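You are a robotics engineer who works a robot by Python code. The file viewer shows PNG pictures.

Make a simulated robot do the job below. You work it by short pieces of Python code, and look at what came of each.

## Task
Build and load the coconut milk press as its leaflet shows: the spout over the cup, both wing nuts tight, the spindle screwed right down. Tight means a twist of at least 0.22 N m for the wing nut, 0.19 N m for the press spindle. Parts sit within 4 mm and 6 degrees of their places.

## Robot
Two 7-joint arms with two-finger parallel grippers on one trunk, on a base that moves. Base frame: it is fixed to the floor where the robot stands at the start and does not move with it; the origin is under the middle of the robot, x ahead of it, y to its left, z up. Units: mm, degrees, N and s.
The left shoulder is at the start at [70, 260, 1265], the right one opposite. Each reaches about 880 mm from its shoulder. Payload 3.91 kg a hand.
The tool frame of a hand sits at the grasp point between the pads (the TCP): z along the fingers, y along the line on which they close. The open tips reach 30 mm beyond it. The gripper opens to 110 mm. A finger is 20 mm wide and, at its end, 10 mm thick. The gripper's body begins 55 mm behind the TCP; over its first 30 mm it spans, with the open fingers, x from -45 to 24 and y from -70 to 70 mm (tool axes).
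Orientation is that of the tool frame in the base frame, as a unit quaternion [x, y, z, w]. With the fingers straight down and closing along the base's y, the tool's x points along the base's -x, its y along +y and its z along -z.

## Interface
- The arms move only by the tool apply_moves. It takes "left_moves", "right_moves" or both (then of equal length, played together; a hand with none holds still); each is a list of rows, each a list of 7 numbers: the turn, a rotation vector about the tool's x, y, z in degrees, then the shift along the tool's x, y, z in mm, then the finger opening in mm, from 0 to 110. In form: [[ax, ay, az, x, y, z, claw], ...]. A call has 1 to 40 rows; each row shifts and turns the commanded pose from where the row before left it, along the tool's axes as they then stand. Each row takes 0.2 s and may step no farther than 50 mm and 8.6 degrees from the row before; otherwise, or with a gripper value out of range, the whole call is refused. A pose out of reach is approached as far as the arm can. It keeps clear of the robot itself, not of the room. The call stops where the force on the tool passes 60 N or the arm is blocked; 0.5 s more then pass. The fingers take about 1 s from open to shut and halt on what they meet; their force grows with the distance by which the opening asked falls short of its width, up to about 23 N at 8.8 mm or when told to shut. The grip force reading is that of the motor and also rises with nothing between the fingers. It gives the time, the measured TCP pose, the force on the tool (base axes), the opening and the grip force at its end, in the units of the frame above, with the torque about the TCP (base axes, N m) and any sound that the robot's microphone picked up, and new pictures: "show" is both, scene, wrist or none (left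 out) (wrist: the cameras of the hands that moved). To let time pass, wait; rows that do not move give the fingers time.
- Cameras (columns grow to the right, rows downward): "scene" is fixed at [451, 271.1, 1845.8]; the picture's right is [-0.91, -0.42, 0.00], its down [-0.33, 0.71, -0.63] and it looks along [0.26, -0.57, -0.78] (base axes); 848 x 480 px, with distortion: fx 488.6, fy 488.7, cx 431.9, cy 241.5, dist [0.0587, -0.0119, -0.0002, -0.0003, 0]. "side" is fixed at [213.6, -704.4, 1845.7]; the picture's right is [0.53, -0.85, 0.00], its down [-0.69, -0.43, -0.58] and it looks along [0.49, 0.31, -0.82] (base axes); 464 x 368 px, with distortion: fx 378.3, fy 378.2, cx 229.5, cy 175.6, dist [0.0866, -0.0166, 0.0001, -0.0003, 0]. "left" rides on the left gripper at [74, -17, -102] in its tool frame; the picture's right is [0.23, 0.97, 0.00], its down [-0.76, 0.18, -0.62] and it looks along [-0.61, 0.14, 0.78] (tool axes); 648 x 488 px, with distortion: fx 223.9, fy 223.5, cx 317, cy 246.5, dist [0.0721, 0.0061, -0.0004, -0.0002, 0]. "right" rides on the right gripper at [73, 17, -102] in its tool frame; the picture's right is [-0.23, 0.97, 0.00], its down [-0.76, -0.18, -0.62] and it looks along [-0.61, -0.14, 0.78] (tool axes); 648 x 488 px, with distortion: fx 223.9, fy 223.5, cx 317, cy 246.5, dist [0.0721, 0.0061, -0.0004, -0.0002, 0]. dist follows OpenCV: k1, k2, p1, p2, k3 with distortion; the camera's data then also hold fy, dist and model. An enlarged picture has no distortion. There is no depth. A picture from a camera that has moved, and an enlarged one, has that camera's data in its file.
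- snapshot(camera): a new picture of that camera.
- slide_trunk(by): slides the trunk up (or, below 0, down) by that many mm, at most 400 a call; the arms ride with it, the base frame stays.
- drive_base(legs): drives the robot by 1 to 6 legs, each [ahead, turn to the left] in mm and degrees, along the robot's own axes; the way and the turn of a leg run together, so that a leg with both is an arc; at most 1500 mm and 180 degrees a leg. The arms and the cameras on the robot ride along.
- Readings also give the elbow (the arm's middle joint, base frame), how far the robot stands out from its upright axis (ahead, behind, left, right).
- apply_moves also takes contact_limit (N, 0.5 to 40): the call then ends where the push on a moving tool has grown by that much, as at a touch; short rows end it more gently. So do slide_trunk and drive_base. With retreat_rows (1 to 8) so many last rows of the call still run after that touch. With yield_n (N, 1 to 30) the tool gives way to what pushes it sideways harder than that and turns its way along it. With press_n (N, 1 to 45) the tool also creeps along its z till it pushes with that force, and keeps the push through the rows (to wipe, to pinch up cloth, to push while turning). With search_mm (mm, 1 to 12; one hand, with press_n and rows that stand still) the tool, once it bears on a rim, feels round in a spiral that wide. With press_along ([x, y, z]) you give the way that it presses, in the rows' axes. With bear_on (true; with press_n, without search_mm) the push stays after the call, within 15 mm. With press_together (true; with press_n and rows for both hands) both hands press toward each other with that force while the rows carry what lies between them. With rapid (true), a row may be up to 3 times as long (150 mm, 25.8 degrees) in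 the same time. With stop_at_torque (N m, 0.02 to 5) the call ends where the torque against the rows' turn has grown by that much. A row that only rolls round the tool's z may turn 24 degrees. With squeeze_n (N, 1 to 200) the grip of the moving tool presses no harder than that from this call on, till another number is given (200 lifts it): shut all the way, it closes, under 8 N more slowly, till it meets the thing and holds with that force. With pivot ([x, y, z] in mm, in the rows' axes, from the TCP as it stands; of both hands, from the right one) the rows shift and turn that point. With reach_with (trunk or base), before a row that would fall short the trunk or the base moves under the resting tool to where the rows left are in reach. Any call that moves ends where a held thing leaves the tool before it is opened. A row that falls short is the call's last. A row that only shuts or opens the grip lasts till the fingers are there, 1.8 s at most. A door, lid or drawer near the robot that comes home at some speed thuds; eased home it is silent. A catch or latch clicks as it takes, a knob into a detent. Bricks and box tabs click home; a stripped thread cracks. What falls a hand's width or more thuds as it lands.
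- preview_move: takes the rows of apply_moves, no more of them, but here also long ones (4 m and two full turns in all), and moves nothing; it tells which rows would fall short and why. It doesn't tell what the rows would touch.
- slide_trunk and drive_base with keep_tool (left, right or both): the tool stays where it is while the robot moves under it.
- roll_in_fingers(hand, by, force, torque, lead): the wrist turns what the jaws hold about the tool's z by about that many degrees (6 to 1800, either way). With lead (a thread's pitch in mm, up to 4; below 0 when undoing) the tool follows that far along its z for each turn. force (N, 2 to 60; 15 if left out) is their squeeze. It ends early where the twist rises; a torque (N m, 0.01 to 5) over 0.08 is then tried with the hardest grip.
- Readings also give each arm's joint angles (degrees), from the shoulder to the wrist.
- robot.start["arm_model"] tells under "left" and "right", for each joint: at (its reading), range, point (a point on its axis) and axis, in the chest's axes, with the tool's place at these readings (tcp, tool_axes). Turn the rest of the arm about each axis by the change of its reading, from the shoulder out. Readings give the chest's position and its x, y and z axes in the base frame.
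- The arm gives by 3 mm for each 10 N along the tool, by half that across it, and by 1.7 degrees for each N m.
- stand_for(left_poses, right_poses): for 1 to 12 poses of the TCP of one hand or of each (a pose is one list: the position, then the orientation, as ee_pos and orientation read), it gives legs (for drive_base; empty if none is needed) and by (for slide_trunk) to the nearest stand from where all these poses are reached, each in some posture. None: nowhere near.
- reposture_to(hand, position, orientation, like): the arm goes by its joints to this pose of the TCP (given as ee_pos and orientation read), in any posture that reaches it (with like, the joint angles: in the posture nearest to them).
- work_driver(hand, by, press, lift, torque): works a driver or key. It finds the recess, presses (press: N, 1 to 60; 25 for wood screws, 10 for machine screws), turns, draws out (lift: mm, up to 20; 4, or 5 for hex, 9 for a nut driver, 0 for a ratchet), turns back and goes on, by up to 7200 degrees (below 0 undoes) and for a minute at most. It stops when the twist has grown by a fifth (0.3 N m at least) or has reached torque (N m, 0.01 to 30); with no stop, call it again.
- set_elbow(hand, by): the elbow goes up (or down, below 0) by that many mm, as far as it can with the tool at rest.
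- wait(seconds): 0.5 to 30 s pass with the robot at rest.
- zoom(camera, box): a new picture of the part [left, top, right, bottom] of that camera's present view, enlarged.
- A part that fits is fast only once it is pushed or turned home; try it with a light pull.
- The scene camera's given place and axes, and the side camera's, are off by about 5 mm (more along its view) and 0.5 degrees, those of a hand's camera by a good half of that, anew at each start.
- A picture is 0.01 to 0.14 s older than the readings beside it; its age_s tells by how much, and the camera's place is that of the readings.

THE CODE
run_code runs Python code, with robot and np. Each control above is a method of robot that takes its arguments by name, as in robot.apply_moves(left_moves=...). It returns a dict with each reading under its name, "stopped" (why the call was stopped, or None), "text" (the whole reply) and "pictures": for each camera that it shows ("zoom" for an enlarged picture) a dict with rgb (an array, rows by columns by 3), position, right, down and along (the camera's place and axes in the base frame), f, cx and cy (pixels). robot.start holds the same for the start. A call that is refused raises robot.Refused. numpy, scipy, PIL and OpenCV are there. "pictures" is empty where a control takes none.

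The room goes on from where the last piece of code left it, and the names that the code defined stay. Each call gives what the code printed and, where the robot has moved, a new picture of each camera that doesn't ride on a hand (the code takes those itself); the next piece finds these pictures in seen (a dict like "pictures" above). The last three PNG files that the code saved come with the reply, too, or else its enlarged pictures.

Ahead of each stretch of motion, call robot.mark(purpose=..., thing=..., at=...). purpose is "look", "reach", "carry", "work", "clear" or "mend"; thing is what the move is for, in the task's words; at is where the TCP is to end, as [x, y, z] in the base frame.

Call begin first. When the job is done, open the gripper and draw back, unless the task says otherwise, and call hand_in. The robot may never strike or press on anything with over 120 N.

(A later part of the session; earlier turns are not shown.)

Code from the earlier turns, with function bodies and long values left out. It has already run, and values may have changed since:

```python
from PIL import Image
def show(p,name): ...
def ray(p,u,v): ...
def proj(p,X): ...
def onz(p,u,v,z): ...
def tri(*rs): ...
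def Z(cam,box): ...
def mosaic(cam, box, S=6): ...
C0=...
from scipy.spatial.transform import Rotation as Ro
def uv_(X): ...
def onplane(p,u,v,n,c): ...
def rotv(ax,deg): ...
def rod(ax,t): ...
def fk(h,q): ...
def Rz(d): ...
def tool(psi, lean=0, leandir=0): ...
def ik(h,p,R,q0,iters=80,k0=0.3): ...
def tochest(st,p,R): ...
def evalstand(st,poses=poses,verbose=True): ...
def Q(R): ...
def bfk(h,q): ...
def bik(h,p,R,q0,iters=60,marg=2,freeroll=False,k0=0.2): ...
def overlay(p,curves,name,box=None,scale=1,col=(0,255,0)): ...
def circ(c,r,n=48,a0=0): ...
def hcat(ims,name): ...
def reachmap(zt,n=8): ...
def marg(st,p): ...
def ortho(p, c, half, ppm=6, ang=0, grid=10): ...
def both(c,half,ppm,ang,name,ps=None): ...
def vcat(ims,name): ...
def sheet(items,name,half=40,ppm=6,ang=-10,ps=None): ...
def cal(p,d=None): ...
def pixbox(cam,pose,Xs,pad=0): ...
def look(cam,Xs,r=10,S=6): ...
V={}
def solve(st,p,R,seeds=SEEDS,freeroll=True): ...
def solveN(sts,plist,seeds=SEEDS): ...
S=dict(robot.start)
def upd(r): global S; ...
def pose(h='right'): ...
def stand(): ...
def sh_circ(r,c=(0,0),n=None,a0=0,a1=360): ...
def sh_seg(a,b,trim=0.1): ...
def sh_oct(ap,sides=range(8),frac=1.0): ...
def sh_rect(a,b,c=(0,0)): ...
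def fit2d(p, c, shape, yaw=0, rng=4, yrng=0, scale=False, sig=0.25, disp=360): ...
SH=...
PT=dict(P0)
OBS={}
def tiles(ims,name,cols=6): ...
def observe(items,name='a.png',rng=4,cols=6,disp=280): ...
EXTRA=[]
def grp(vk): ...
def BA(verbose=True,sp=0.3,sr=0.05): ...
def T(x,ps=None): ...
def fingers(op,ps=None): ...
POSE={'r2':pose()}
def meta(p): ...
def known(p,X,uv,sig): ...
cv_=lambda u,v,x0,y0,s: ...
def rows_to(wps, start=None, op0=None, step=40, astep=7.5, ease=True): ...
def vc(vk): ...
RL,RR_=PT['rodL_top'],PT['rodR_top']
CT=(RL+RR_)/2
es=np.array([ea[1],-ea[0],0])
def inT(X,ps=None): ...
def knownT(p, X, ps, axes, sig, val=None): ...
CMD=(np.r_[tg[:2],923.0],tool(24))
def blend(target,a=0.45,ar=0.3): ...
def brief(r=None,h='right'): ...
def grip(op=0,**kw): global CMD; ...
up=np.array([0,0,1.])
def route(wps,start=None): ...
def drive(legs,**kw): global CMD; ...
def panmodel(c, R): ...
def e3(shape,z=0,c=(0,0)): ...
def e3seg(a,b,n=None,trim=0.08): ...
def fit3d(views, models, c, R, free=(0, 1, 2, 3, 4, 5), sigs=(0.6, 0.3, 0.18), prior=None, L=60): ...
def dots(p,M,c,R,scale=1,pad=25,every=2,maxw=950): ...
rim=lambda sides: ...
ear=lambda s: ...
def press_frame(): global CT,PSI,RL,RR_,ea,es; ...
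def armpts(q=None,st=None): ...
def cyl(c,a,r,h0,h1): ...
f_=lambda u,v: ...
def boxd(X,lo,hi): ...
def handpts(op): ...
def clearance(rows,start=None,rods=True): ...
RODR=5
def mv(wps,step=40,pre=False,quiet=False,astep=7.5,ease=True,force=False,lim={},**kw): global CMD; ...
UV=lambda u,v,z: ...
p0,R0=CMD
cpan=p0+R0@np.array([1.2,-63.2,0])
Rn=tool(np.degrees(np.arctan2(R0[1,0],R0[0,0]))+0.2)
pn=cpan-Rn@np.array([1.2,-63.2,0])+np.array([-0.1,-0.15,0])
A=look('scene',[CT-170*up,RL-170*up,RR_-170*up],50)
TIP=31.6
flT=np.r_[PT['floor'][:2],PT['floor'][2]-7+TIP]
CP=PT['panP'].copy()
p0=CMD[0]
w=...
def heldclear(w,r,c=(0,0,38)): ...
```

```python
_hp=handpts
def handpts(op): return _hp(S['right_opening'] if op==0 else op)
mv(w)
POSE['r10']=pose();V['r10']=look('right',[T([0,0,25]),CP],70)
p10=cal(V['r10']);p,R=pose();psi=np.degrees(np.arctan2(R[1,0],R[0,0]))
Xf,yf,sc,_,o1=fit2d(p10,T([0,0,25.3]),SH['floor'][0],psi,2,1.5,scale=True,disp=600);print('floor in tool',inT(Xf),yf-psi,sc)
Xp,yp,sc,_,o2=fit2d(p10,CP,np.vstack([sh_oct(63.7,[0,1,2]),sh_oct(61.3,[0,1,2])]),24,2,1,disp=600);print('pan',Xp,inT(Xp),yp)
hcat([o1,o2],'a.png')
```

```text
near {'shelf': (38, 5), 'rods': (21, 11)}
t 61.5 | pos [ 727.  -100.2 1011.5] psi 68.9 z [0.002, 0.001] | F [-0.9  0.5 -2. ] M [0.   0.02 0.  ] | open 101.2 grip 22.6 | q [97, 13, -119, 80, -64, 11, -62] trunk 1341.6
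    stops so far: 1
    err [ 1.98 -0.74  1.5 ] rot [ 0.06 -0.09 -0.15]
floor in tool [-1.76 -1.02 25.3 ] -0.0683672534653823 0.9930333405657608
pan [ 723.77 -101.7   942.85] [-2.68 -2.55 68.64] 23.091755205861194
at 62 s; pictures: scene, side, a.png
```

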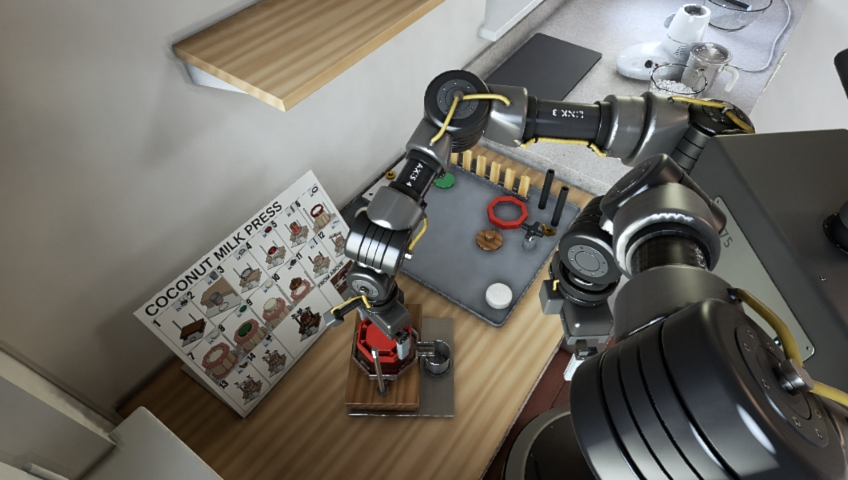

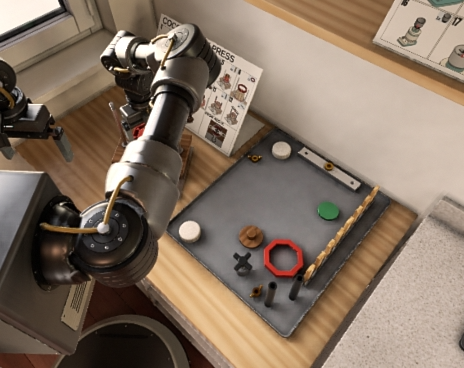

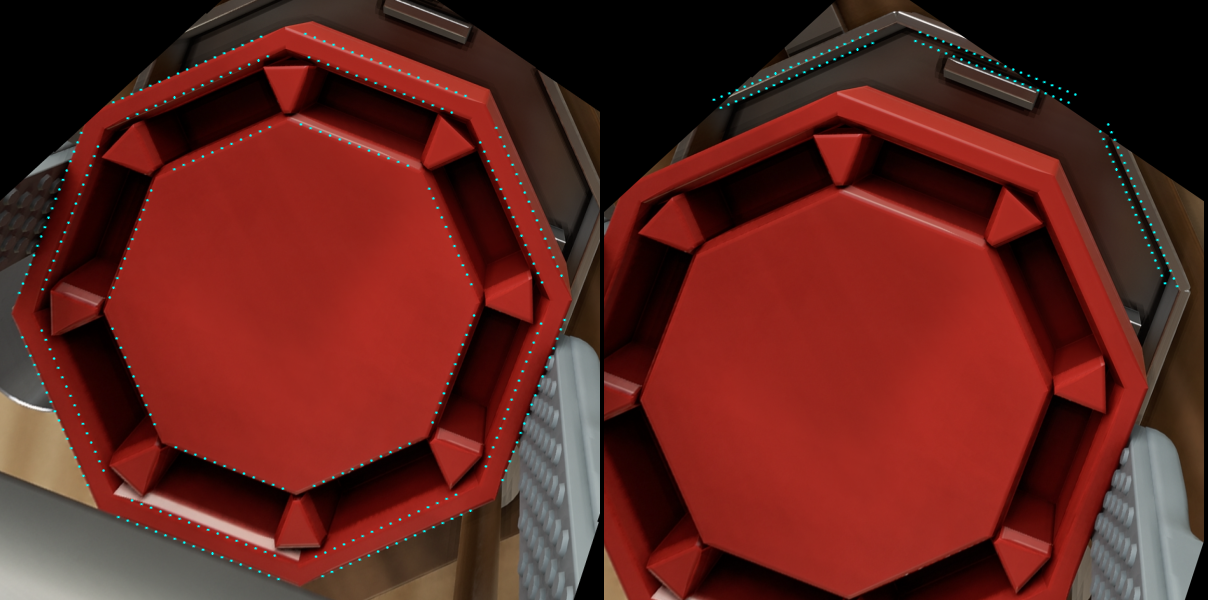

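```python
V['r10']=look('right',np.vstack([circ(T([0,0,25]),58,8),circ(CP,72,8)]),5);V['s10']=look('scene',[T([0,0,25]),CP],85)
p10=cal(V['r10']);s10=cal(V['s10'])
Mf=np.vstack([e3(sh_oct(51.1)),e3(sh_oct(34.25)),e3(sh_oct(47.2))])
Rf=R@np.diag([1,-1,-1])
res=[]
for z0 in (22,23.5,25.3):
    c1,R1,x,s=fit3d([p10],[Mf],T([-0.5,0,z0]),Rf,sigs=(0.5,0.25,0.15));res.append((s,c1,R1));print(inT(c1),x[3:],s)
s,c1,R1=max(res,key=lambda t:t[0])
Mp=rim([0,1,2,3,5,6,7])
hcat([dots(p10,Mf,c1,R1),dots(s10,Mf,c1,R1,2)],'a.png')
hcat([dots(p10,Mp,CP,Rz(24.05)),dots(s10,Mp,CP,Rz(24.05),2)],'b.png')
```

```text
[ 1.4   0.6  22.52] [ 1.43 -0.07 -0.3 ] 1.9437301379785856
[-0.86  0.17 25.24] [ 1.99  0.49 -0.34] 2.1393019645197917
[-2.14 -1.1  25.79] [ 0.05 -0.22 -0.09] 2.719578763730837
at 62 s; pictures: a.png, b.png
```

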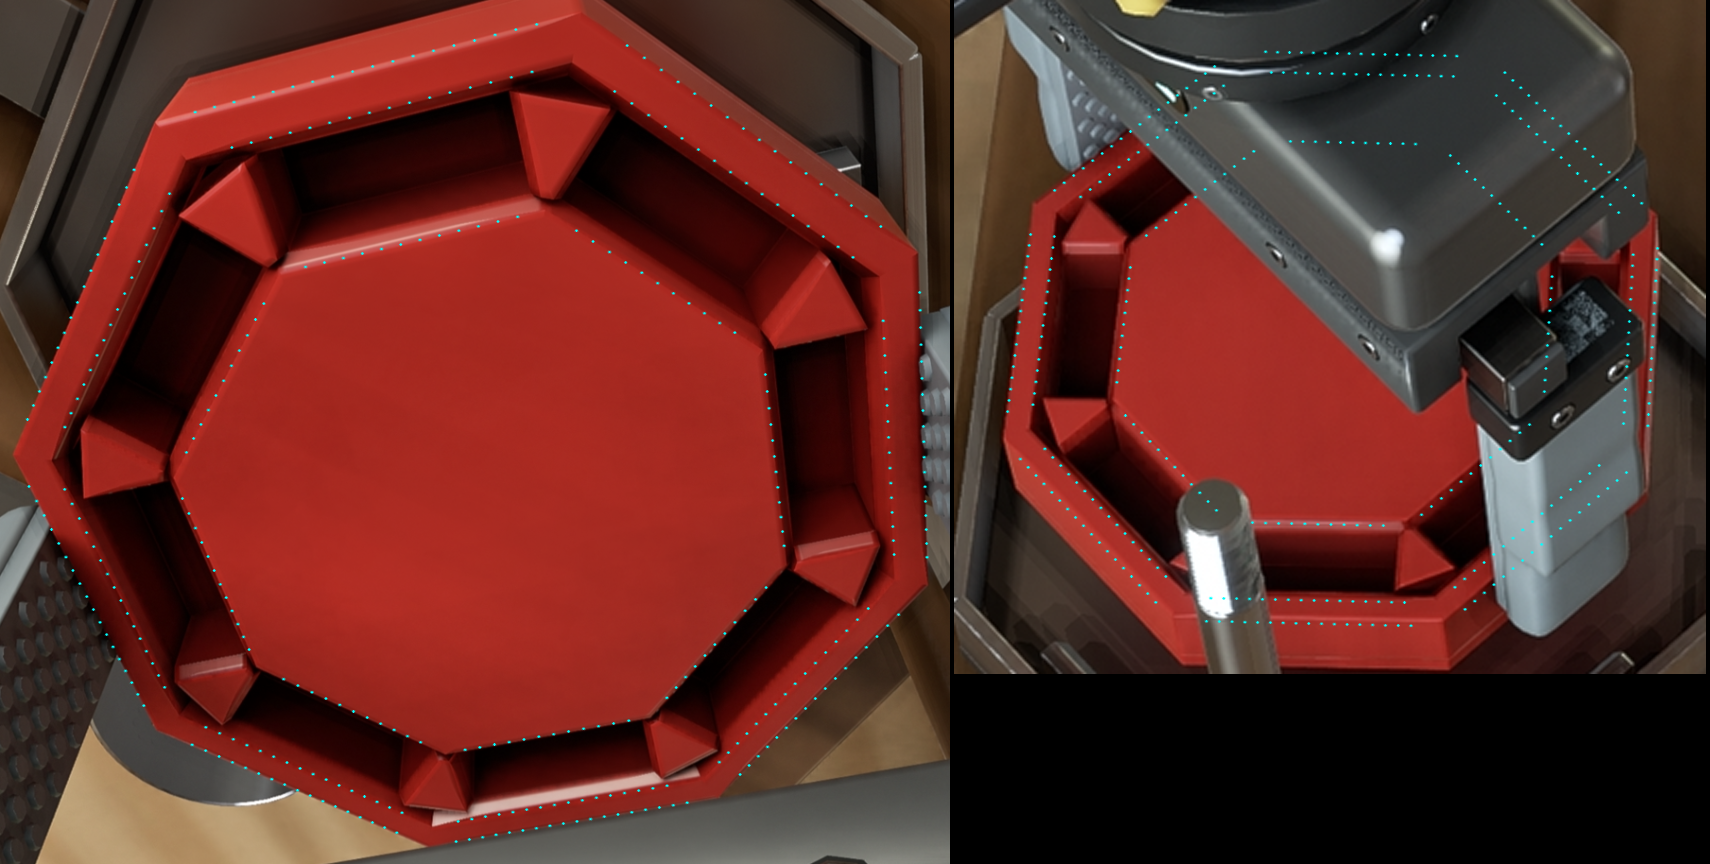

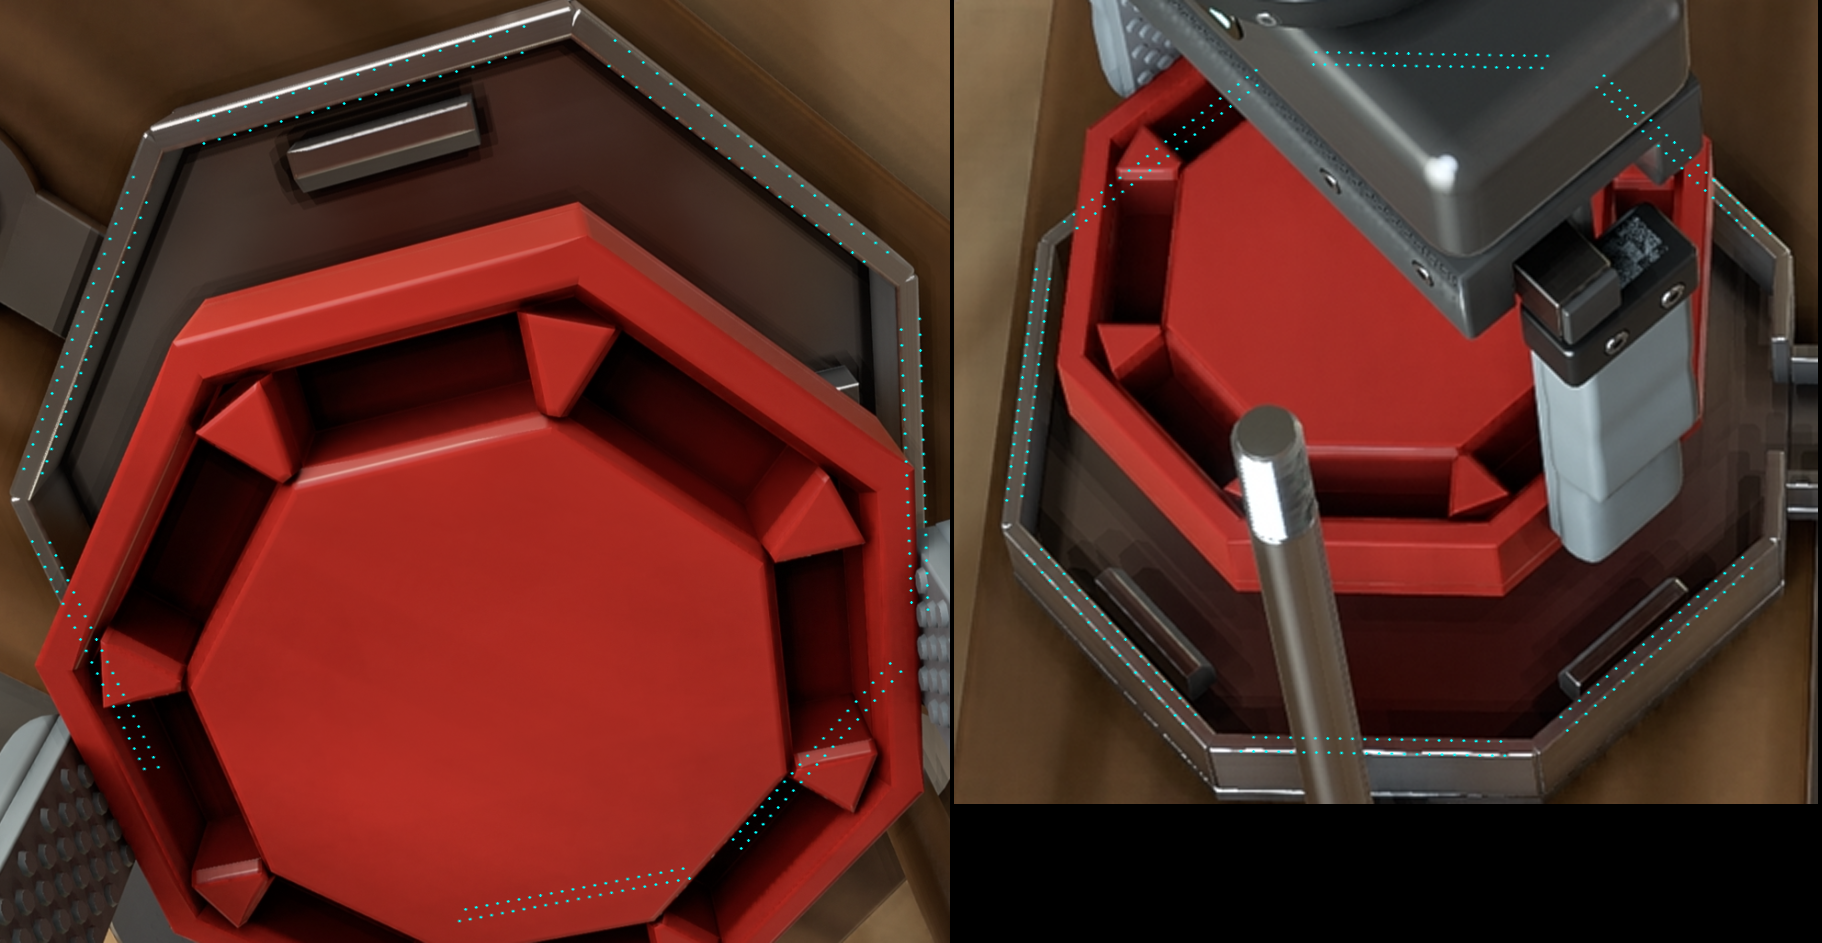

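```python
def camR(p): 
    U,_,Vt=np.linalg.svd(np.array([p['right'],p['down'],p['along']],float).T);return U@Vt
HE=[]
for k in ['r2','r3','r4','r6','r7','r8','r9','r10']:
    p_,R_=POSE[k];t=(V[k]['position']-p_)@R_;Rr=R_.T@camR(V[k]);HE.append((t,Rr));print(k,t,np.degrees(Ro.from_matrix(Rr).as_rotvec()))
sn=robot.snapshot(camera='right');print({k:v for k,v in sn.items() if k not in('pictures','text')});print(sn['text'])
p_=np.array(robot.start['right_ee_pos']);R_=Ro.from_quat(robot.start['right_orientation']).as_matrix();print('start',(V['r0a']['position']-p_)@R_,np.degrees(Ro.from_matrix(R_.T@camR(V['r0a'])).as_rotvec()))
```

```text
r2 [  72.53   17.89 -102.76] [-27.52 -34.65  98.69]
r3 [  73.31   17.71 -102.8 ] [-27.57 -34.53  98.91]
r4 [  73.2    17.05 -102.5 ] [-27.51 -34.51  98.67]
r6 [  73.35   17.22 -103.03] [-27.53 -34.54  98.78]
r7 [  73.56   17.35 -103.77] [-27.37 -34.39  98.75]
r8 [  73.29   16.53 -102.59] [-27.35 -34.7   98.86]
r9 [  73.2    17.91 -103.7 ] [-27.45 -34.4   98.73]
r10 [  72.23   16.59 -102.66] [-27.34 -34.48  98.83]
{'stopped': None, 'taken': ''}
taken
start [  74.4   16.1 -102.9] [-27.46 -34.56  98.69]
at 62 s; pictures: none, as the robot has not moved
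```

```python
HEt=np.mean([h[0] for h in HE],0);HER=Ro.from_matrix([h[1] for h in HE]).mean().as_matrix();print(HEt)
def repose(p,ps):
    if 'tool' in p: return p
    Rt=camR(p)@HER.T;Rm=Ro.from_matrix([Rt,Rt,ps[1]]).mean().as_matrix();pt=np.array(p['position'])-Rm@HEt;pm=(pt+ps[0])/2
    Rc=Rm@HER;p.update(position=pm+Rm@HEt,right=Rc[:,0],down=Rc[:,1],along=Rc[:,2],tool=(pm,Rm));return p
POSE['r0']=(p_,R_)
for k,p in V.items():
    if p['cam']=='right' and grp(k) in POSE: repose(p,POSE[grp(k)])
_look=look
def look(cam,Xs,r=10,S_=6):
    Xs=np.atleast_2d(np.asarray(Xs,float));Xs=np.vstack([Xs+d for d in np.array([[a,b,c] for a in(-1,1) for b in(-1,1) for c in (-.6,.6)])*r*0.8])
    p=_look(cam,Xs,1,S_)
    return repose(p,pose()) if cam=='right' else p
t2=V['r2f']['tool'];t4=V['r4']['tool']
EXTRA[:]=[known(V['r2f'],T([[10,55,31],[-10,55,31]],t2),[cv_(112,160,200,120,3),cv_(116,652,200,120,3)],0.5),
 known(V['r2g'],T([[10,-55,31],[-10,-55,31]],t2),[cv_(1228-844,118,280,30,3),cv_(1441-844,518,280,30,3)],0.5)]
X,_,sc,_,_=fit2d(cal(V['r4']),T([0,0,8.5],t4),SH['cup'][0],rng=2,scale=True);print('cup',inT(X,t4))
EXTRA.append(knownT(V['r4'],X,t4,[1],0.2,[0]))
t10=V['r10']['tool'];c1,R1,x,s=fit3d([cal(V['r10'])],[Mf],T([-1.3,-0.5,25.8],t10),t10[1]@np.diag([1,-1,-1]),sigs=(0.4,0.25,0.15));print('floor',inT(c1,t10),x,s)
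EXTRA.append(knownT(V['r10'],c1,t10,[1],0.2,[0]))
BA(False,sp=0.35,sr=0.05);press_frame()
c1,R1,x,s=fit3d([cal(V['r10'])],[Mf],T([-1.3,0,25.8],t10),t10[1]@np.diag([1,-1,-1]),sigs=(0.4,0.25,0.15));print('floor',inT(c1,t10),x,s)
X,_,sc,_,_=fit2d(cal(V['r4']),T([0,0,8.5],t4),SH['cup'][0],rng=2,scale=True);print('cup',inT(X,t4))
Mp2=np.vstack([e3(sh_oct(63.7,[0,1,2])),e3(sh_oct(61.3,[0,1,2]))])
CP=PT['panP'].copy()
c2,R2,x,s=fit3d([cal(V['r10'])],[Mp2],CP+[0.5,1,0],Rz(24.05),free=(0,1),sigs=(0.4,0.2));print('pan',CP,c2,inT(c2,t10),s,t10[0],CMD[0])
hcat([dots(cal(V['r10']),Mp2,c2,R2)],'a.png')
```

```text
[  73.08   17.28 -102.98]
cup [ 0.56 -0.27  8.5 ]
floor [-1.54 -0.3  25.35] [-0.24 -0.2   0.45  0.04 -0.1  -0.02] 2.709848817153542
scene [-0.43  3.44  9.18 -0.11  0.06 -0.  ] +- [1.33 1.35 1.31 0.06 0.06 0.06]
side [-1.38  1.72 10.29  0.07 -0.04  0.07] +- [1.51 1.46 1.18 0.08 0.08 0.06]
right [ 1.6   1.26 -4.87 -0.14  0.08  0.04] +- [0.23 0.35 0.61 0.08 0.06 0.07]
rms 0.10977159761894169 big: {}
views {'r0': [-0.09, -0.03, 0.17, 0.0, -0.02, 0.04], 'r2': [0.27, 0.07, -0.33, 0.0, 0.04, 0.04], 'r3': [0.24, -0.0, 0.21, -0.01, 0.01, -0.02], 'r6': [-0.32, 0.2, -0.17, -0.01, -0.01, -0.06], 'r8': [0.29, -0.23, 0.03, 0.01, 0.01, 0.01], 'r9': [-0.33, -0.11, -0.04, 0.01, -0.02, -0.01]}
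floor [-1.87 -0.09 25.6 ] [-0.57  0.09  0.2   0.02 -0.17 -0.1 ] 2.712160253750795
cup [ 0.38 -0.02  8.5 ]
pan [725.54 -99.73 942.6 ] [726.07 -99.21 942.6 ] [ 0.75 -0.9  68.7 ] 2.8968377266685073 [ 726.52 -100.4  1011.3 ] [ 725.91  -99.79 1010.67]
at 62 s; pictures: a.png
```

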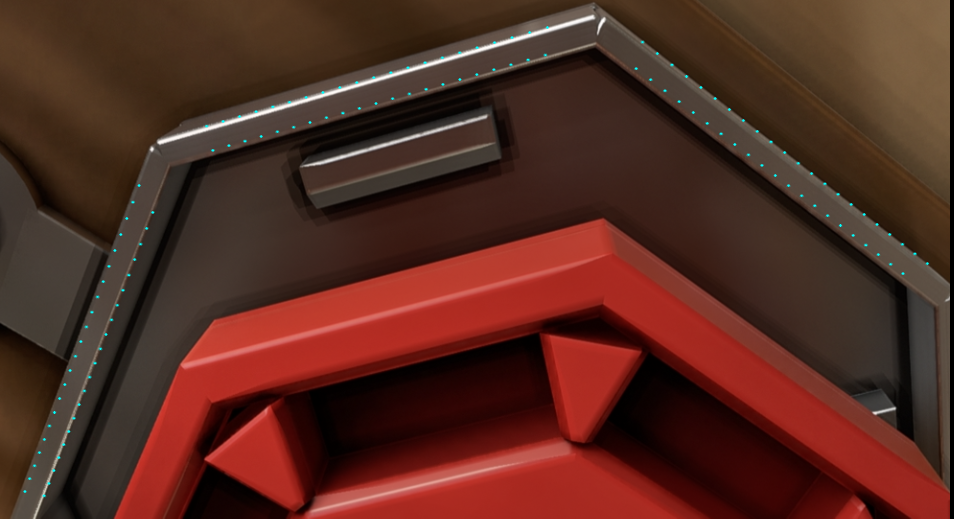

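```python
tg=CMD[0]+CMD[1]@np.array([2.3,-0.9,0]);Rt=tool(69.1)
mv([(np.r_[tg[:2],987],Rt,0)],step=14)
mv([(np.r_[tg[:2],974.8],Rt,0)],step=4,contact_limit=4,ease=False)
A=look('scene',[CP],75);B=look('right',[T([0,0,25])],60,3);hcat([A['rgb'],B['rgb']],'a.png')
```

```text
near {'rods': (30, 2)}
t 62.3 | pos [726.7 -98.1 985.6] psi 69.4 z [0.001, -0.002] | F [ 0.1  0.8 -1.3] M [0.01 0.   0.02] | open 101.2 grip 22.8 | q [94, 12, -120, 78, -62, 10, -64] trunk 1341.6
    stops so far: 1
    err [ 0.8  -0.78 -1.4 ] rot [-0.09 -0.07  0.28]
   near {'rods': (30, 1)}
t 63.7 | pos [724.6 -97.5 976.3] psi 69.4 z [0.002, 0.001] | F [-0.2  0.  -1. ] M [0.02 0.   0.01] | open 101.2 grip 22.5 | q [93, 12, -120, 77, -62, 9, -64] trunk 1341.6
    stops so far: 1 / stopped in row 3 (right hand): TOUCH
    err [-1.3  -0.18  1.5 ] rot [ 0.07 -0.09  0.28]
at 64 s; pictures: scene, side, a.png
```

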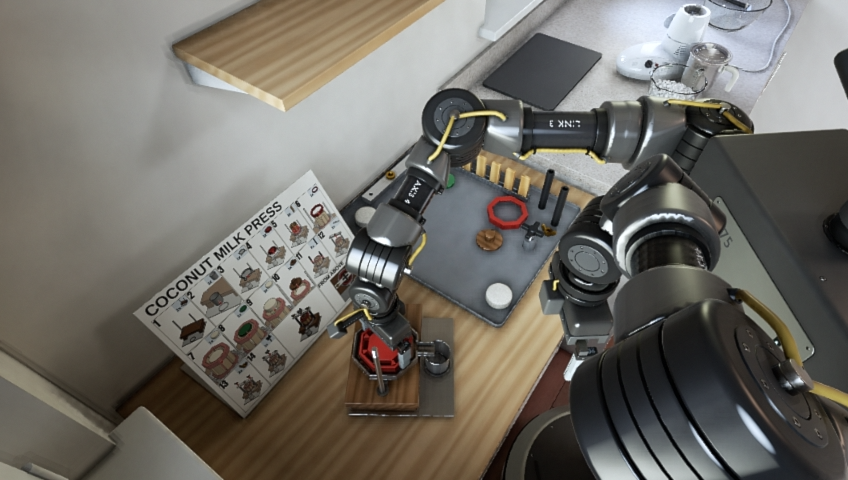

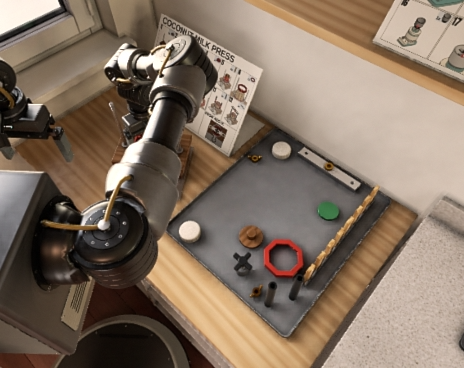

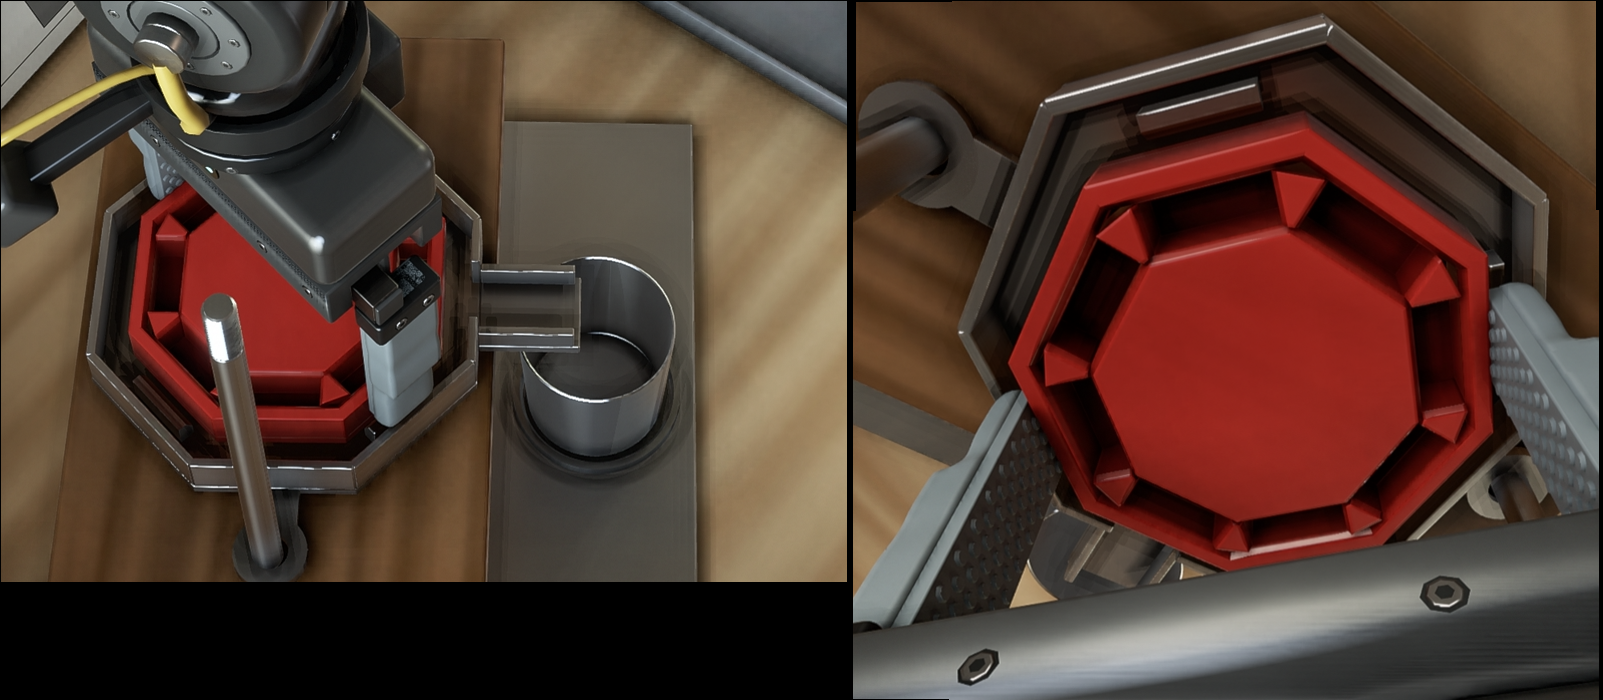

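```python
robot.mark(purpose='clear',thing='basket floor',at=(CMD[0]+85*up).tolist())
grip(110)
s0,d0,r2=vc('s0'),vc('d0'),vc('r2')
A1=tri(ray(s0,*C0['st1'][0]),ray(d0,*C0['st1'][1]))[0];A8=tri(ray(s0,*C0['st8'][0]),ray(d0,*C0['st8'][1]))[0];print(A1,A8,uv_(A1),uv_(A8))
def vedge(x,y,z0=-3,z1=-60): return e3seg([x,y,z0],[x,y,z1])
top=e3(sh_rect(11,3))
Ms_=np.vstack([top,vedge(12,4),vedge(-12,-4),vedge(-12,4),e3seg([-12,4,-2],[12,4,-2])]);Md_=np.vstack([top,vedge(-12,4,-3,-35),vedge(-12,-4,-3,-35),vedge(12,-4)])
ST=[];ims=[]
for i in range(8):
    c=A1+(A8-A1)*i/7
    c1,R1,x,s=fit3d([s0,d0],[Ms_,Md_],c,Rz(-10),free=(0,1,2,3,4),sigs=(0.6,0.35),L=50);ST.append(c1);print(i+1,c1,uv_(c1),x[3:5],round(s,2))
    if i in(0,3,7): ims+=[dots(s0,Ms_,c1,R1,3,pad=12),dots(d0,Md_,c1,R1,4,pad=12)]
hcat(ims,'a.png')
ims=[dots(r2,np.vstack([top,vedge(12,4,-3,-75),vedge(-12,4,-3,-75)]),ST[i],Rz(-10),1.5) for i in (0,1)];hcat(ims,'b.png')
```

```text
t 64.3 | pos [723.6 -96.2 975. ] psi 69.4 z [0.002, 0.001] | F [ 0.7 -1.1  1.3] M [-0.01  0.05  0.03] | open 109.9 grip 0.0 | q [93, 12, -120, 77, -62, 9, -64] trunk 1341.6
    right_mean force: [-0.04, -0.18, -0.35] / stops so far: 1
[ 623.38 -682.71  940.54] [ 932.65 -737.5   940.25] [ 733.44 -562.81  940.54] [1047.53 -562.51  940.25]
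1 [ 622.65 -682.14  940.36] [ 732.63 -562.38  940.36] [-0.78 -0.1 ] 5.76
2 [ 667.24 -689.9   940.36] [ 777.88 -562.2   940.36] [-0.82  0.63] 5.53
3 [ 711.58 -697.72  940.21] [ 822.91 -562.12  940.21] [-0.79  0.68] 5.43
4 [ 755.81 -705.56  940.2 ] [ 867.83 -562.09  940.2 ] [-0.7   0.57] 5.15
5 [ 800.08 -713.36  940.19] [ 912.78 -562.    940.19] [-0.62  0.39] 5.32
6 [ 844.44 -721.06  940.18] [ 957.8  -561.8   940.18] [-0.74  0.77] 5.16
7 [ 888.93 -728.79  940.1 ] [1002.95 -561.61  940.1 ] [-0.8   1.19] 4.83
8 [ 932.99 -736.64  940.34] [1047.71 -561.61  940.34] [-0.55  0.33] 4.69
at 64 s; pictures: scene, side, a.png, b.png
```

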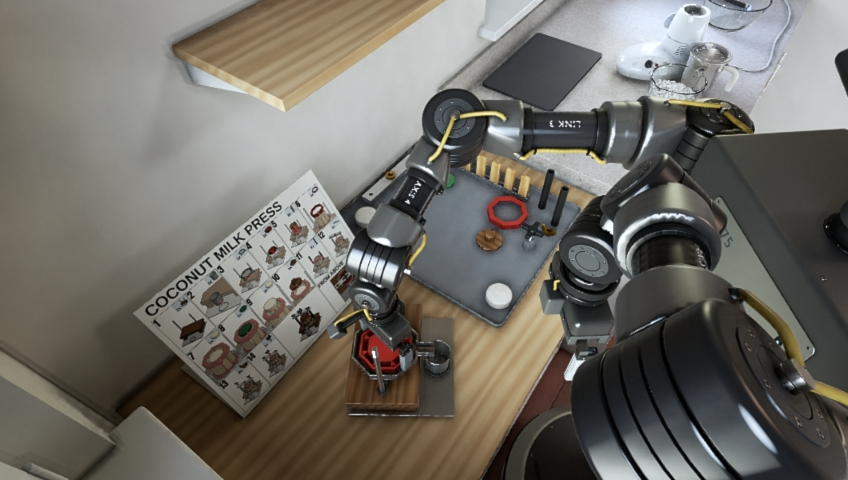

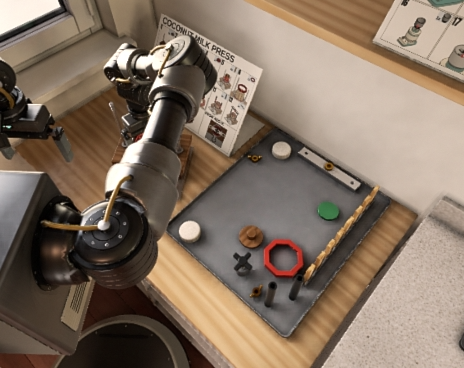

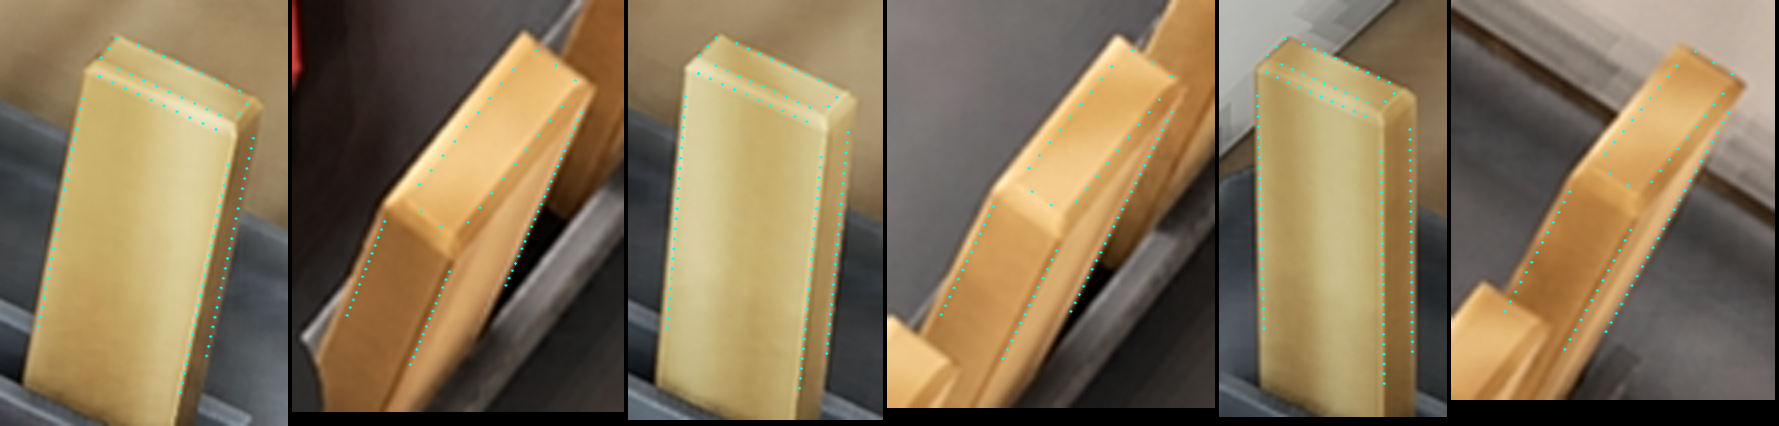

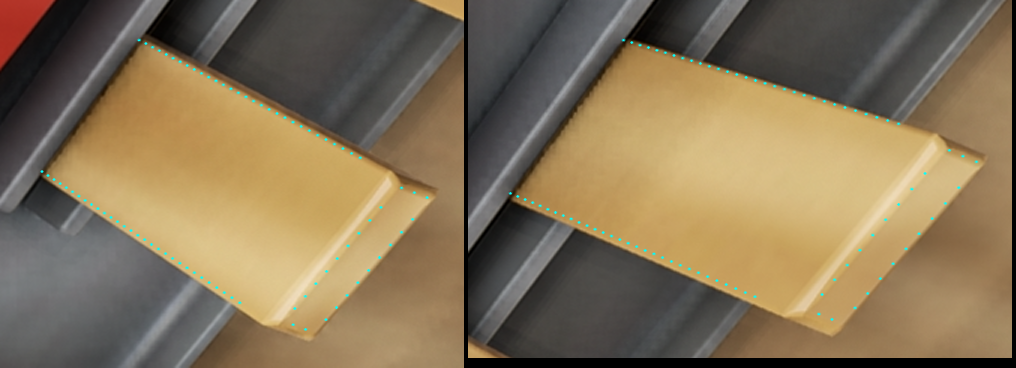

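```python
V['r11']=look('right',circ(np.r_[CP[:2],946],58,8),5);t11=V['r11']['tool']
best=[]
for dz in (0,1.5,-1.5):
    c1,R1,x,s=fit3d([cal(V['r11'])],[Mf],np.r_[CP[:2],946+dz],Rz(24.05),sigs=(0.5,0.25,0.15));print(c1,x[3:],s);best.append((s,c1,R1))
s,c1,R1=max(best,key=lambda t:t[0]);FLc=c1
Image.fromarray(dots(cal(V['r11']),Mf,c1,R1,maxw=700)).save('a.png')
ST=[UV(732.8+45*i,-562.3+0.1*i,940.3) for i in range(8)]
def stave_grip(topc,face,lean):
    # face: heading of the stave's width (tool x side); gives the TCP pose for a stave whose top is at topc
    R=tool(face,lean,face);e=np.array([np.cos(np.radians(face)),np.sin(np.radians(face)),0])
    tip=topc-(19 if lean==0 else 18)*up+(0 if lean==0 else 3)*e
    return tip-R[:,2]*32.5,R
def slot_top(th,c=None):
    c=FLc if c is None else c;return np.r_[c[:2],0]+40.7*np.array([np.cos(np.radians(th)),np.sin(np.radians(th)),0])+(c[2]-14+80)*up
g,Rg=stave_grip(ST[7],-10,30);print(g)
w=[(np.r_[CMD[0][:2],1062],CMD[1],110),(np.array([660,-135,1068.]),tool(60),24),(np.array([668,-260,1055.]),tool(40),24),(np.array([790,-560,1030.]),tool(0,22,-10),24),(g+45*up,Rg,24),(g,Rg,24)]
mv(w,pre=True)
for th in (114,-66):
    g2,R2=stave_grip(slot_top(th),24,30)
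    print(th,g2,clearance([[0,0,0,0,0,0,16]],start=(g2,R2)),solve(stand(),g2,R2)[:3])
```

```text
[725.01 -98.26 947.68] [-2.84 -1.78  0.44] 2.222680788295198
[725.07 -98.18 947.41] [-3.   -2.97  0.63] 2.1696930429961117
[724.38 -98.63 943.98] [ 0.03 -0.1  -0.  ] 2.9142522865361355
[ 920.03 -734.35  950.45]
   near {'shelf': (37, 10), 'wall': (43, 26), 'rods': (30, 1)}
26 rows
114 [ 695.72  -66.84 1020.13] {'shelf': (98, 1), 'bracket': (164, 1), 'wall': (317, 1), 'leaflet': (216, 1), 'sleeves': (429, 1), 'rods': (14, 1)} (array([  94.39,   11.72, -114.75,  101.69,  -67.93,  -30.4 ,    4.32]), np.float64(1.9065862296939058e-13), np.float64(2.3568475237317927e-14))
-66 [ 728.83 -141.2  1020.13] {'shelf': (66, 1), 'bracket': (178, 1), 'wall': (282, 1), 'leaflet': (178, 1), 'sleeves': (390, 1), 'rods': (17, 1)} (array([  93.03,   25.37, -112.87,  108.91,  -66.84,  -34.18,   -3.63]), np.float64(2.2737367544323206e-13), np.float64(1.1420245771350677e-14))
at 64 s; pictures: scene, side, a.png
```

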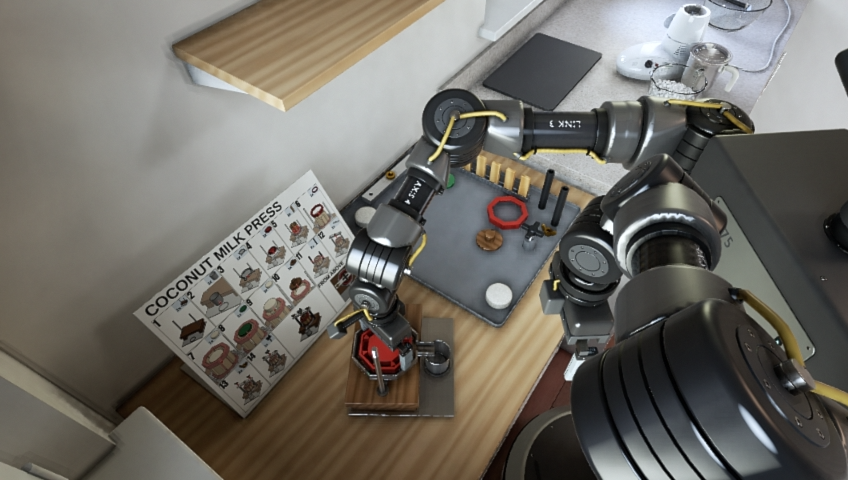

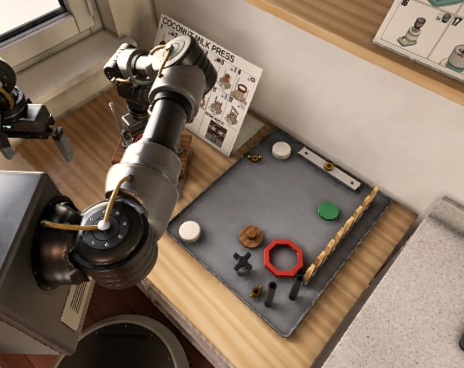

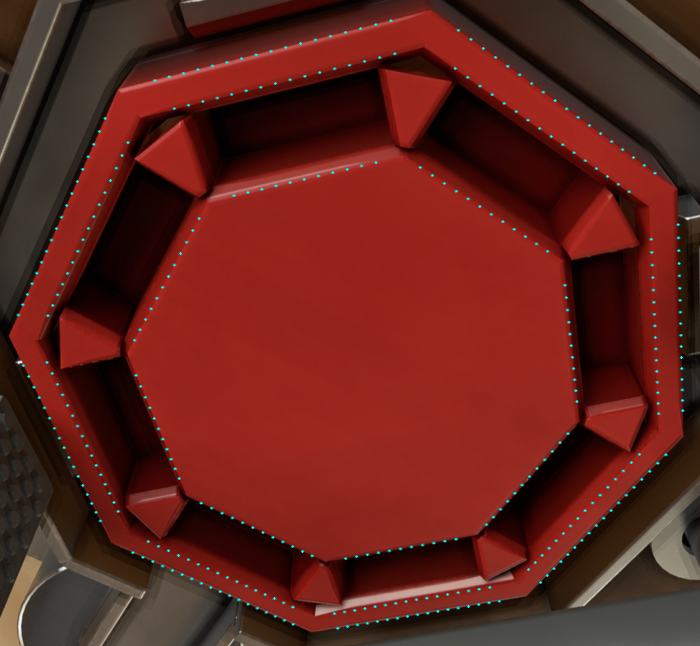

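```python
TIP=33.3
robot.mark(purpose='reach',thing='stave',at=g.tolist())
mv(w[:-1],step=45)
V['r12']=look('right',[ST[7],ST[6],ST[7]-60*up],22)
V['s12']=look('scene',[CP],70);V['d12']=look('side',[CP],70)
PT['flP']=FLc.copy();SH['flP']=(SH['floor'][0],24.05,1)
observe([('s12',['flP']),('d12',['flP']),('r11',['flP'])],'a.png',rng=1.6,disp=380);print()
BA(False,sp=0.35,sr=0.05);press_frame();print(PT['flP'],CT)
top=e3(sh_rect(11.5,3.25))
overlay(cal(V['r12']),[(np.array([[11.5,3.25,0],[11.5,-3.25,0],[-11.5,-3.25,0],[-11.5,3.25,0],[11.5,3.25,0]])@Rz(-10).T+ST[i]) for i in (6,7)],'b.png',scale=1.2)
```

```text
near {'shelf': (37, 8), 'wall': (43, 21), 'rods': (30, 1)}
t 69.3 | pos [ 918.7 -734.7  993.5] psi -10.0 z [0.489, -0.085] | F [-0.3  0.  -0.2] M [0.05 0.   0.  ] | open 24.5 grip 0.0 | q [90, 82, -121, 68, -36, -3, -61] trunk 1345.4
    stops so far: 1
    err [-1.33 -0.35 -1.95] rot [0.08 0.22 0.04]
s12 flP [ 1.14 -1.73] yaw 24.06; d12 flP [ 1.15 -0.35] yaw 23.94; r11 flP [0.04 0.03] yaw 24.05; 
scene [-0.13  4.04  8.06 -0.09  0.04 -0.03] +- [1.28 1.36 1.25 0.06 0.06 0.06]
side [-1.6   1.82  9.63  0.07 -0.04  0.04] +- [1.49 1.43 1.15 0.07 0.08 0.06]
right [ 1.66  1.32 -5.05 -0.13  0.08  0.02] +- [0.23 0.35 0.61 0.08 0.06 0.07]
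rms 0.11544161452805445 big: {}
views {'r0': [-0.12, -0.09, 0.12, 0.01, -0.03, 0.04], 'r11': [0.5, 0.43, 0.06, -0.02, 0.02, 0.0], 'r2': [0.22, 0.13, -0.3, -0.0, 0.03, 0.04], 'r3': [0.18, 0.02, 0.29, -0.01, 0.0, -0.02], 'r6': [-0.24, 0.01, -0.14, 0.0, 0.01, -0.06], 'r8': [0.28, -0.55, -0.12, 0.02, 0.01, 0.02], 'r9': [-0.44, -0.16, -0.05, 0.01, -0.03, -0.01]}
[724.88 -99.24 944.75] [ 726.09  -98.79 1098.69]
at 69 s; pictures: scene, side, a.png, b.png
```

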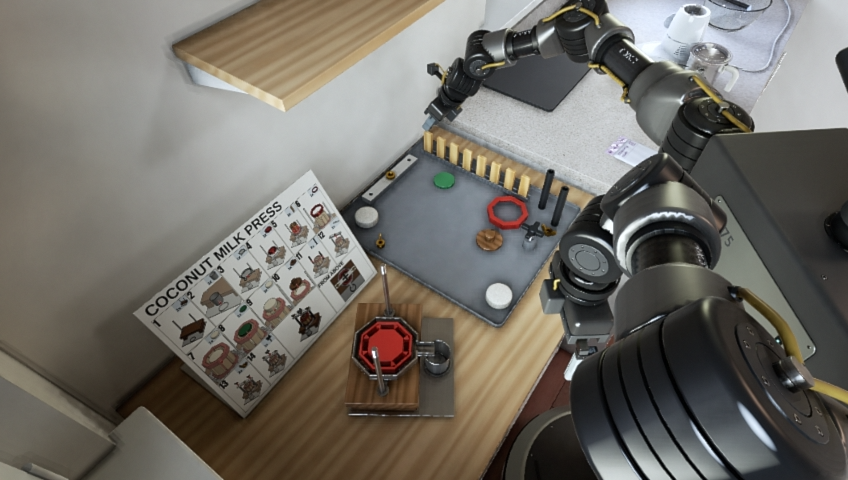

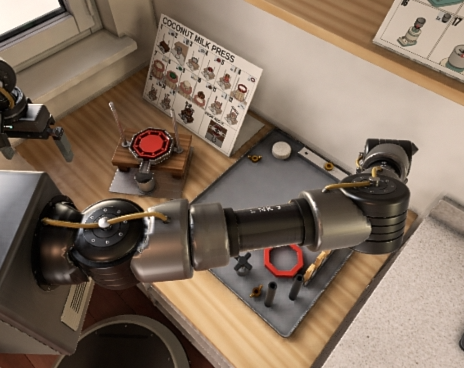

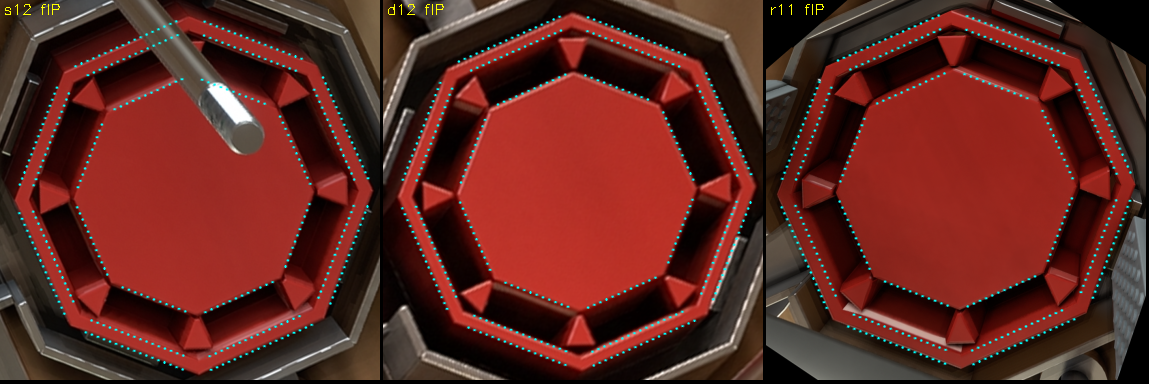

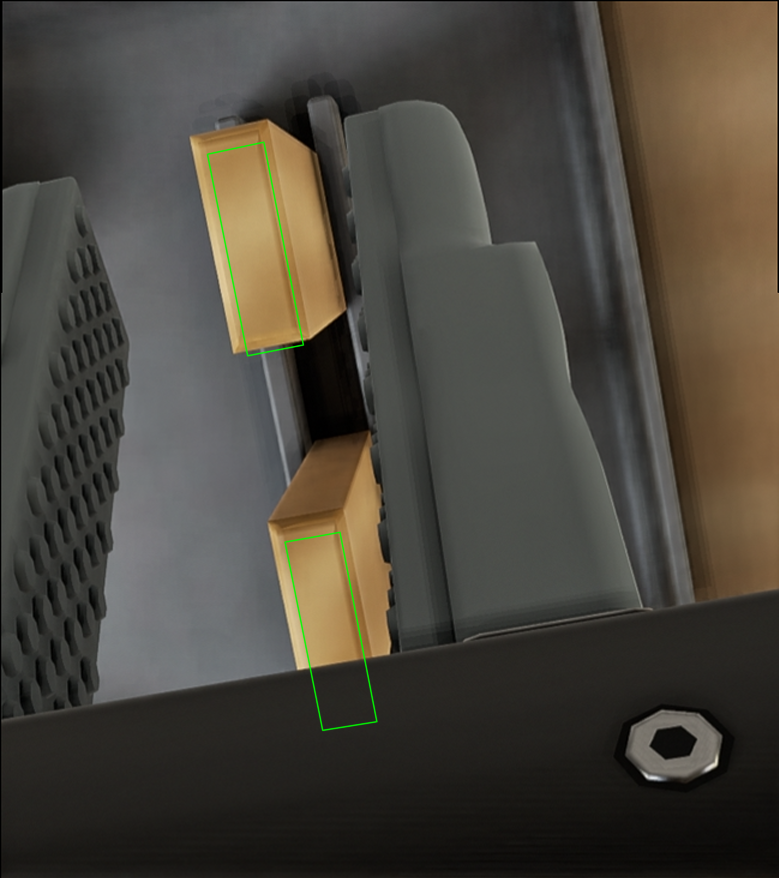

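```python
FLc=PT['flP'].copy()
ST=[UV(733.0+45.12*i,-562.3+0.16*i,940.3) for i in range(8)]
g,Rg=stave_grip(ST[7],-10,30)
mv([(g+10*up,Rg,22),(g,Rg,22,6)],step=20)
grip(0,squeeze_n=200)
gp=CMD
g2,R2=stave_grip(slot_top(114),24.05,30)
robot.mark(purpose='carry',thing='stave',at=g2.tolist())
p0=CMD[0]
w=[(p0+26*up,Rg,0,14),(p0+[-8,35,60],Rg,0),(np.array([680,-270,1052.]),tool(15,30,15),0),(g2+52*es*1+[8,-18,38],R2,0),(g2+26*up,R2,0,30)]
print('stave to rods',heldclear(w,14,c=(20,0,50)))
mv(w,step=45)
def stave_edges(topc,face):
    Rf=Rz(face);b=np.array([[12.5,4.25],[12.5,-4.25],[-12.5,-4.25],[-12.5,4.25],[12.5,4.25]])
    return [np.c_[b,np.full(5,z)]@Rf.T+topc for z in (-1,-79)]+[np.array([[x,y,-1],[x,y,-79]])@Rf.T+topc for x,y in b[:4]]
def slot_edges(th):
    c=slot_top(th);c[2]=FLc[2];b=np.array([[13.5,6.5,0],[13.5,-6.5,0],[-13.5,-6.5,0],[-13.5,6.5,0],[13.5,6.5,0]]);return [b@Rz(th+90).T+c]
def check_stave(th,lean,face,name='a.png'):
    g_,R_=stave_grip(np.zeros(3),face,lean);tT=(-g_)@R_
    c=slot_top(th);B=look('right',[c-80*up,c+26*up,c-60*up],22);A=look('scene',[c-80*up,c+26*up],32)
    tc=T(tT,B['tool']);cur=stave_edges(tc,face)+slot_edges(th);print('stave top - slot',tc-c)
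    hcat([overlay(cal(B),cur,None,scale=1.0),overlay(cal(A),cur,None,scale=2)],name);return A,B
A,B=check_stave(114,30,24.05)
```

```text
near {'wall': (42, 4)}
t 71.2 | pos [ 920.1 -735.3  950.7] psi -10.2 z [0.489, -0.088] | F [-0.5 -0.3 -0.4] M [-0.02 -0.01 -0.01] | open 21.8 grip 0.1 | q [81, 78, -122, 63, -27, 0, -56] trunk 1345.3
    stops so far: 1
    err [-1.03 -1.19  0.25] rot [ 0.02  0.22 -0.21]
t 72.0 | pos [ 920.7 -734.1  952.1] psi -10.2 z [0.489, -0.086] | F [-0.7  0.7  1.2] M [0.06 0.02 0.01] | open 8.0 grip 22.9 | q [81, 78, -122, 63, -27, 0, -56] trunk 1345.3
    right_mean force: [-0.4, 0.37, 0.75] / stops so far: 1
stave to rods 32.48242796207505
   near {'shelf': (41, 15), 'wall': (42, 2), 'rods': (19, 21)}
t 77.4 | pos [ 697.8  -69.5 1045.8] psi 23.7 z [0.456, 0.205] | F [-0.9  0.2  0.6] M [-0.03 -0.01  0.  ] | open 8.0 grip 23.4 | q [100, 12, -117, 104, -67, -27, 7] trunk 1340.8
    stops so far: 1
    err [ 1.57 -2.04 -1.1 ] rot [ 0.18  0.06 -0.22]
stave top - slot [ 2.18 -2.17 24.62]
at 77 s; pictures: scene, side
```

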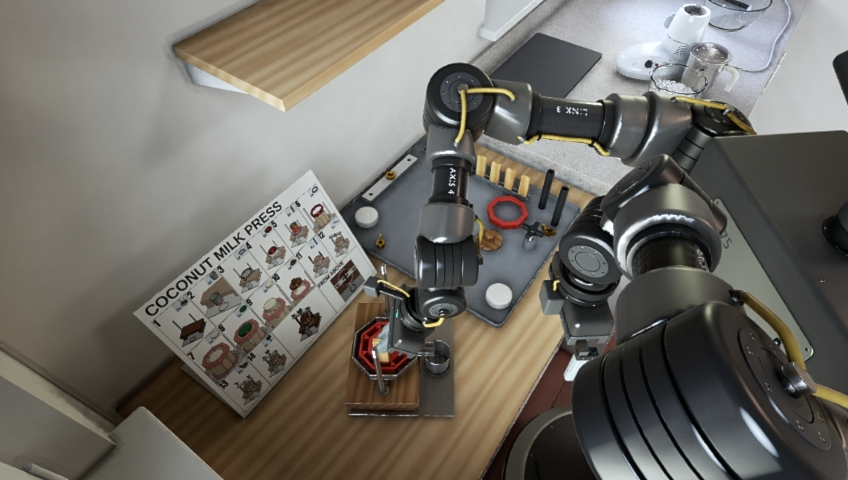

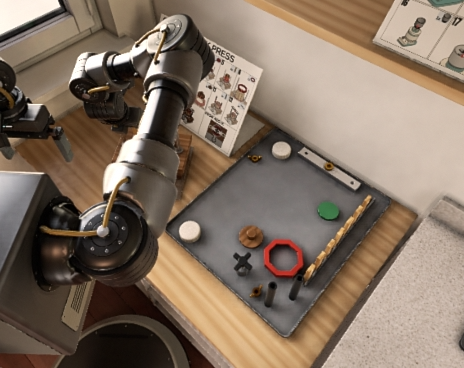

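```python
import os
print(os.listdir('.'),[ (f,os.path.getsize(f)) for f in os.listdir('.') if f.endswith('png')][:8],Image.open('a.png').size)
Image.open('a.png').save('d1.png')
```

```text
['now.json', '.link', '.new', 'a.png', '.mark', 'c.png', '.shown', 'printed.txt', 'pics', 'b.png'] [('a.png', 1718291), ('c.png', 690987), ('b.png', 615327)] (2352, 964)
at 77 s; pictures: none, as the robot has not moved
```

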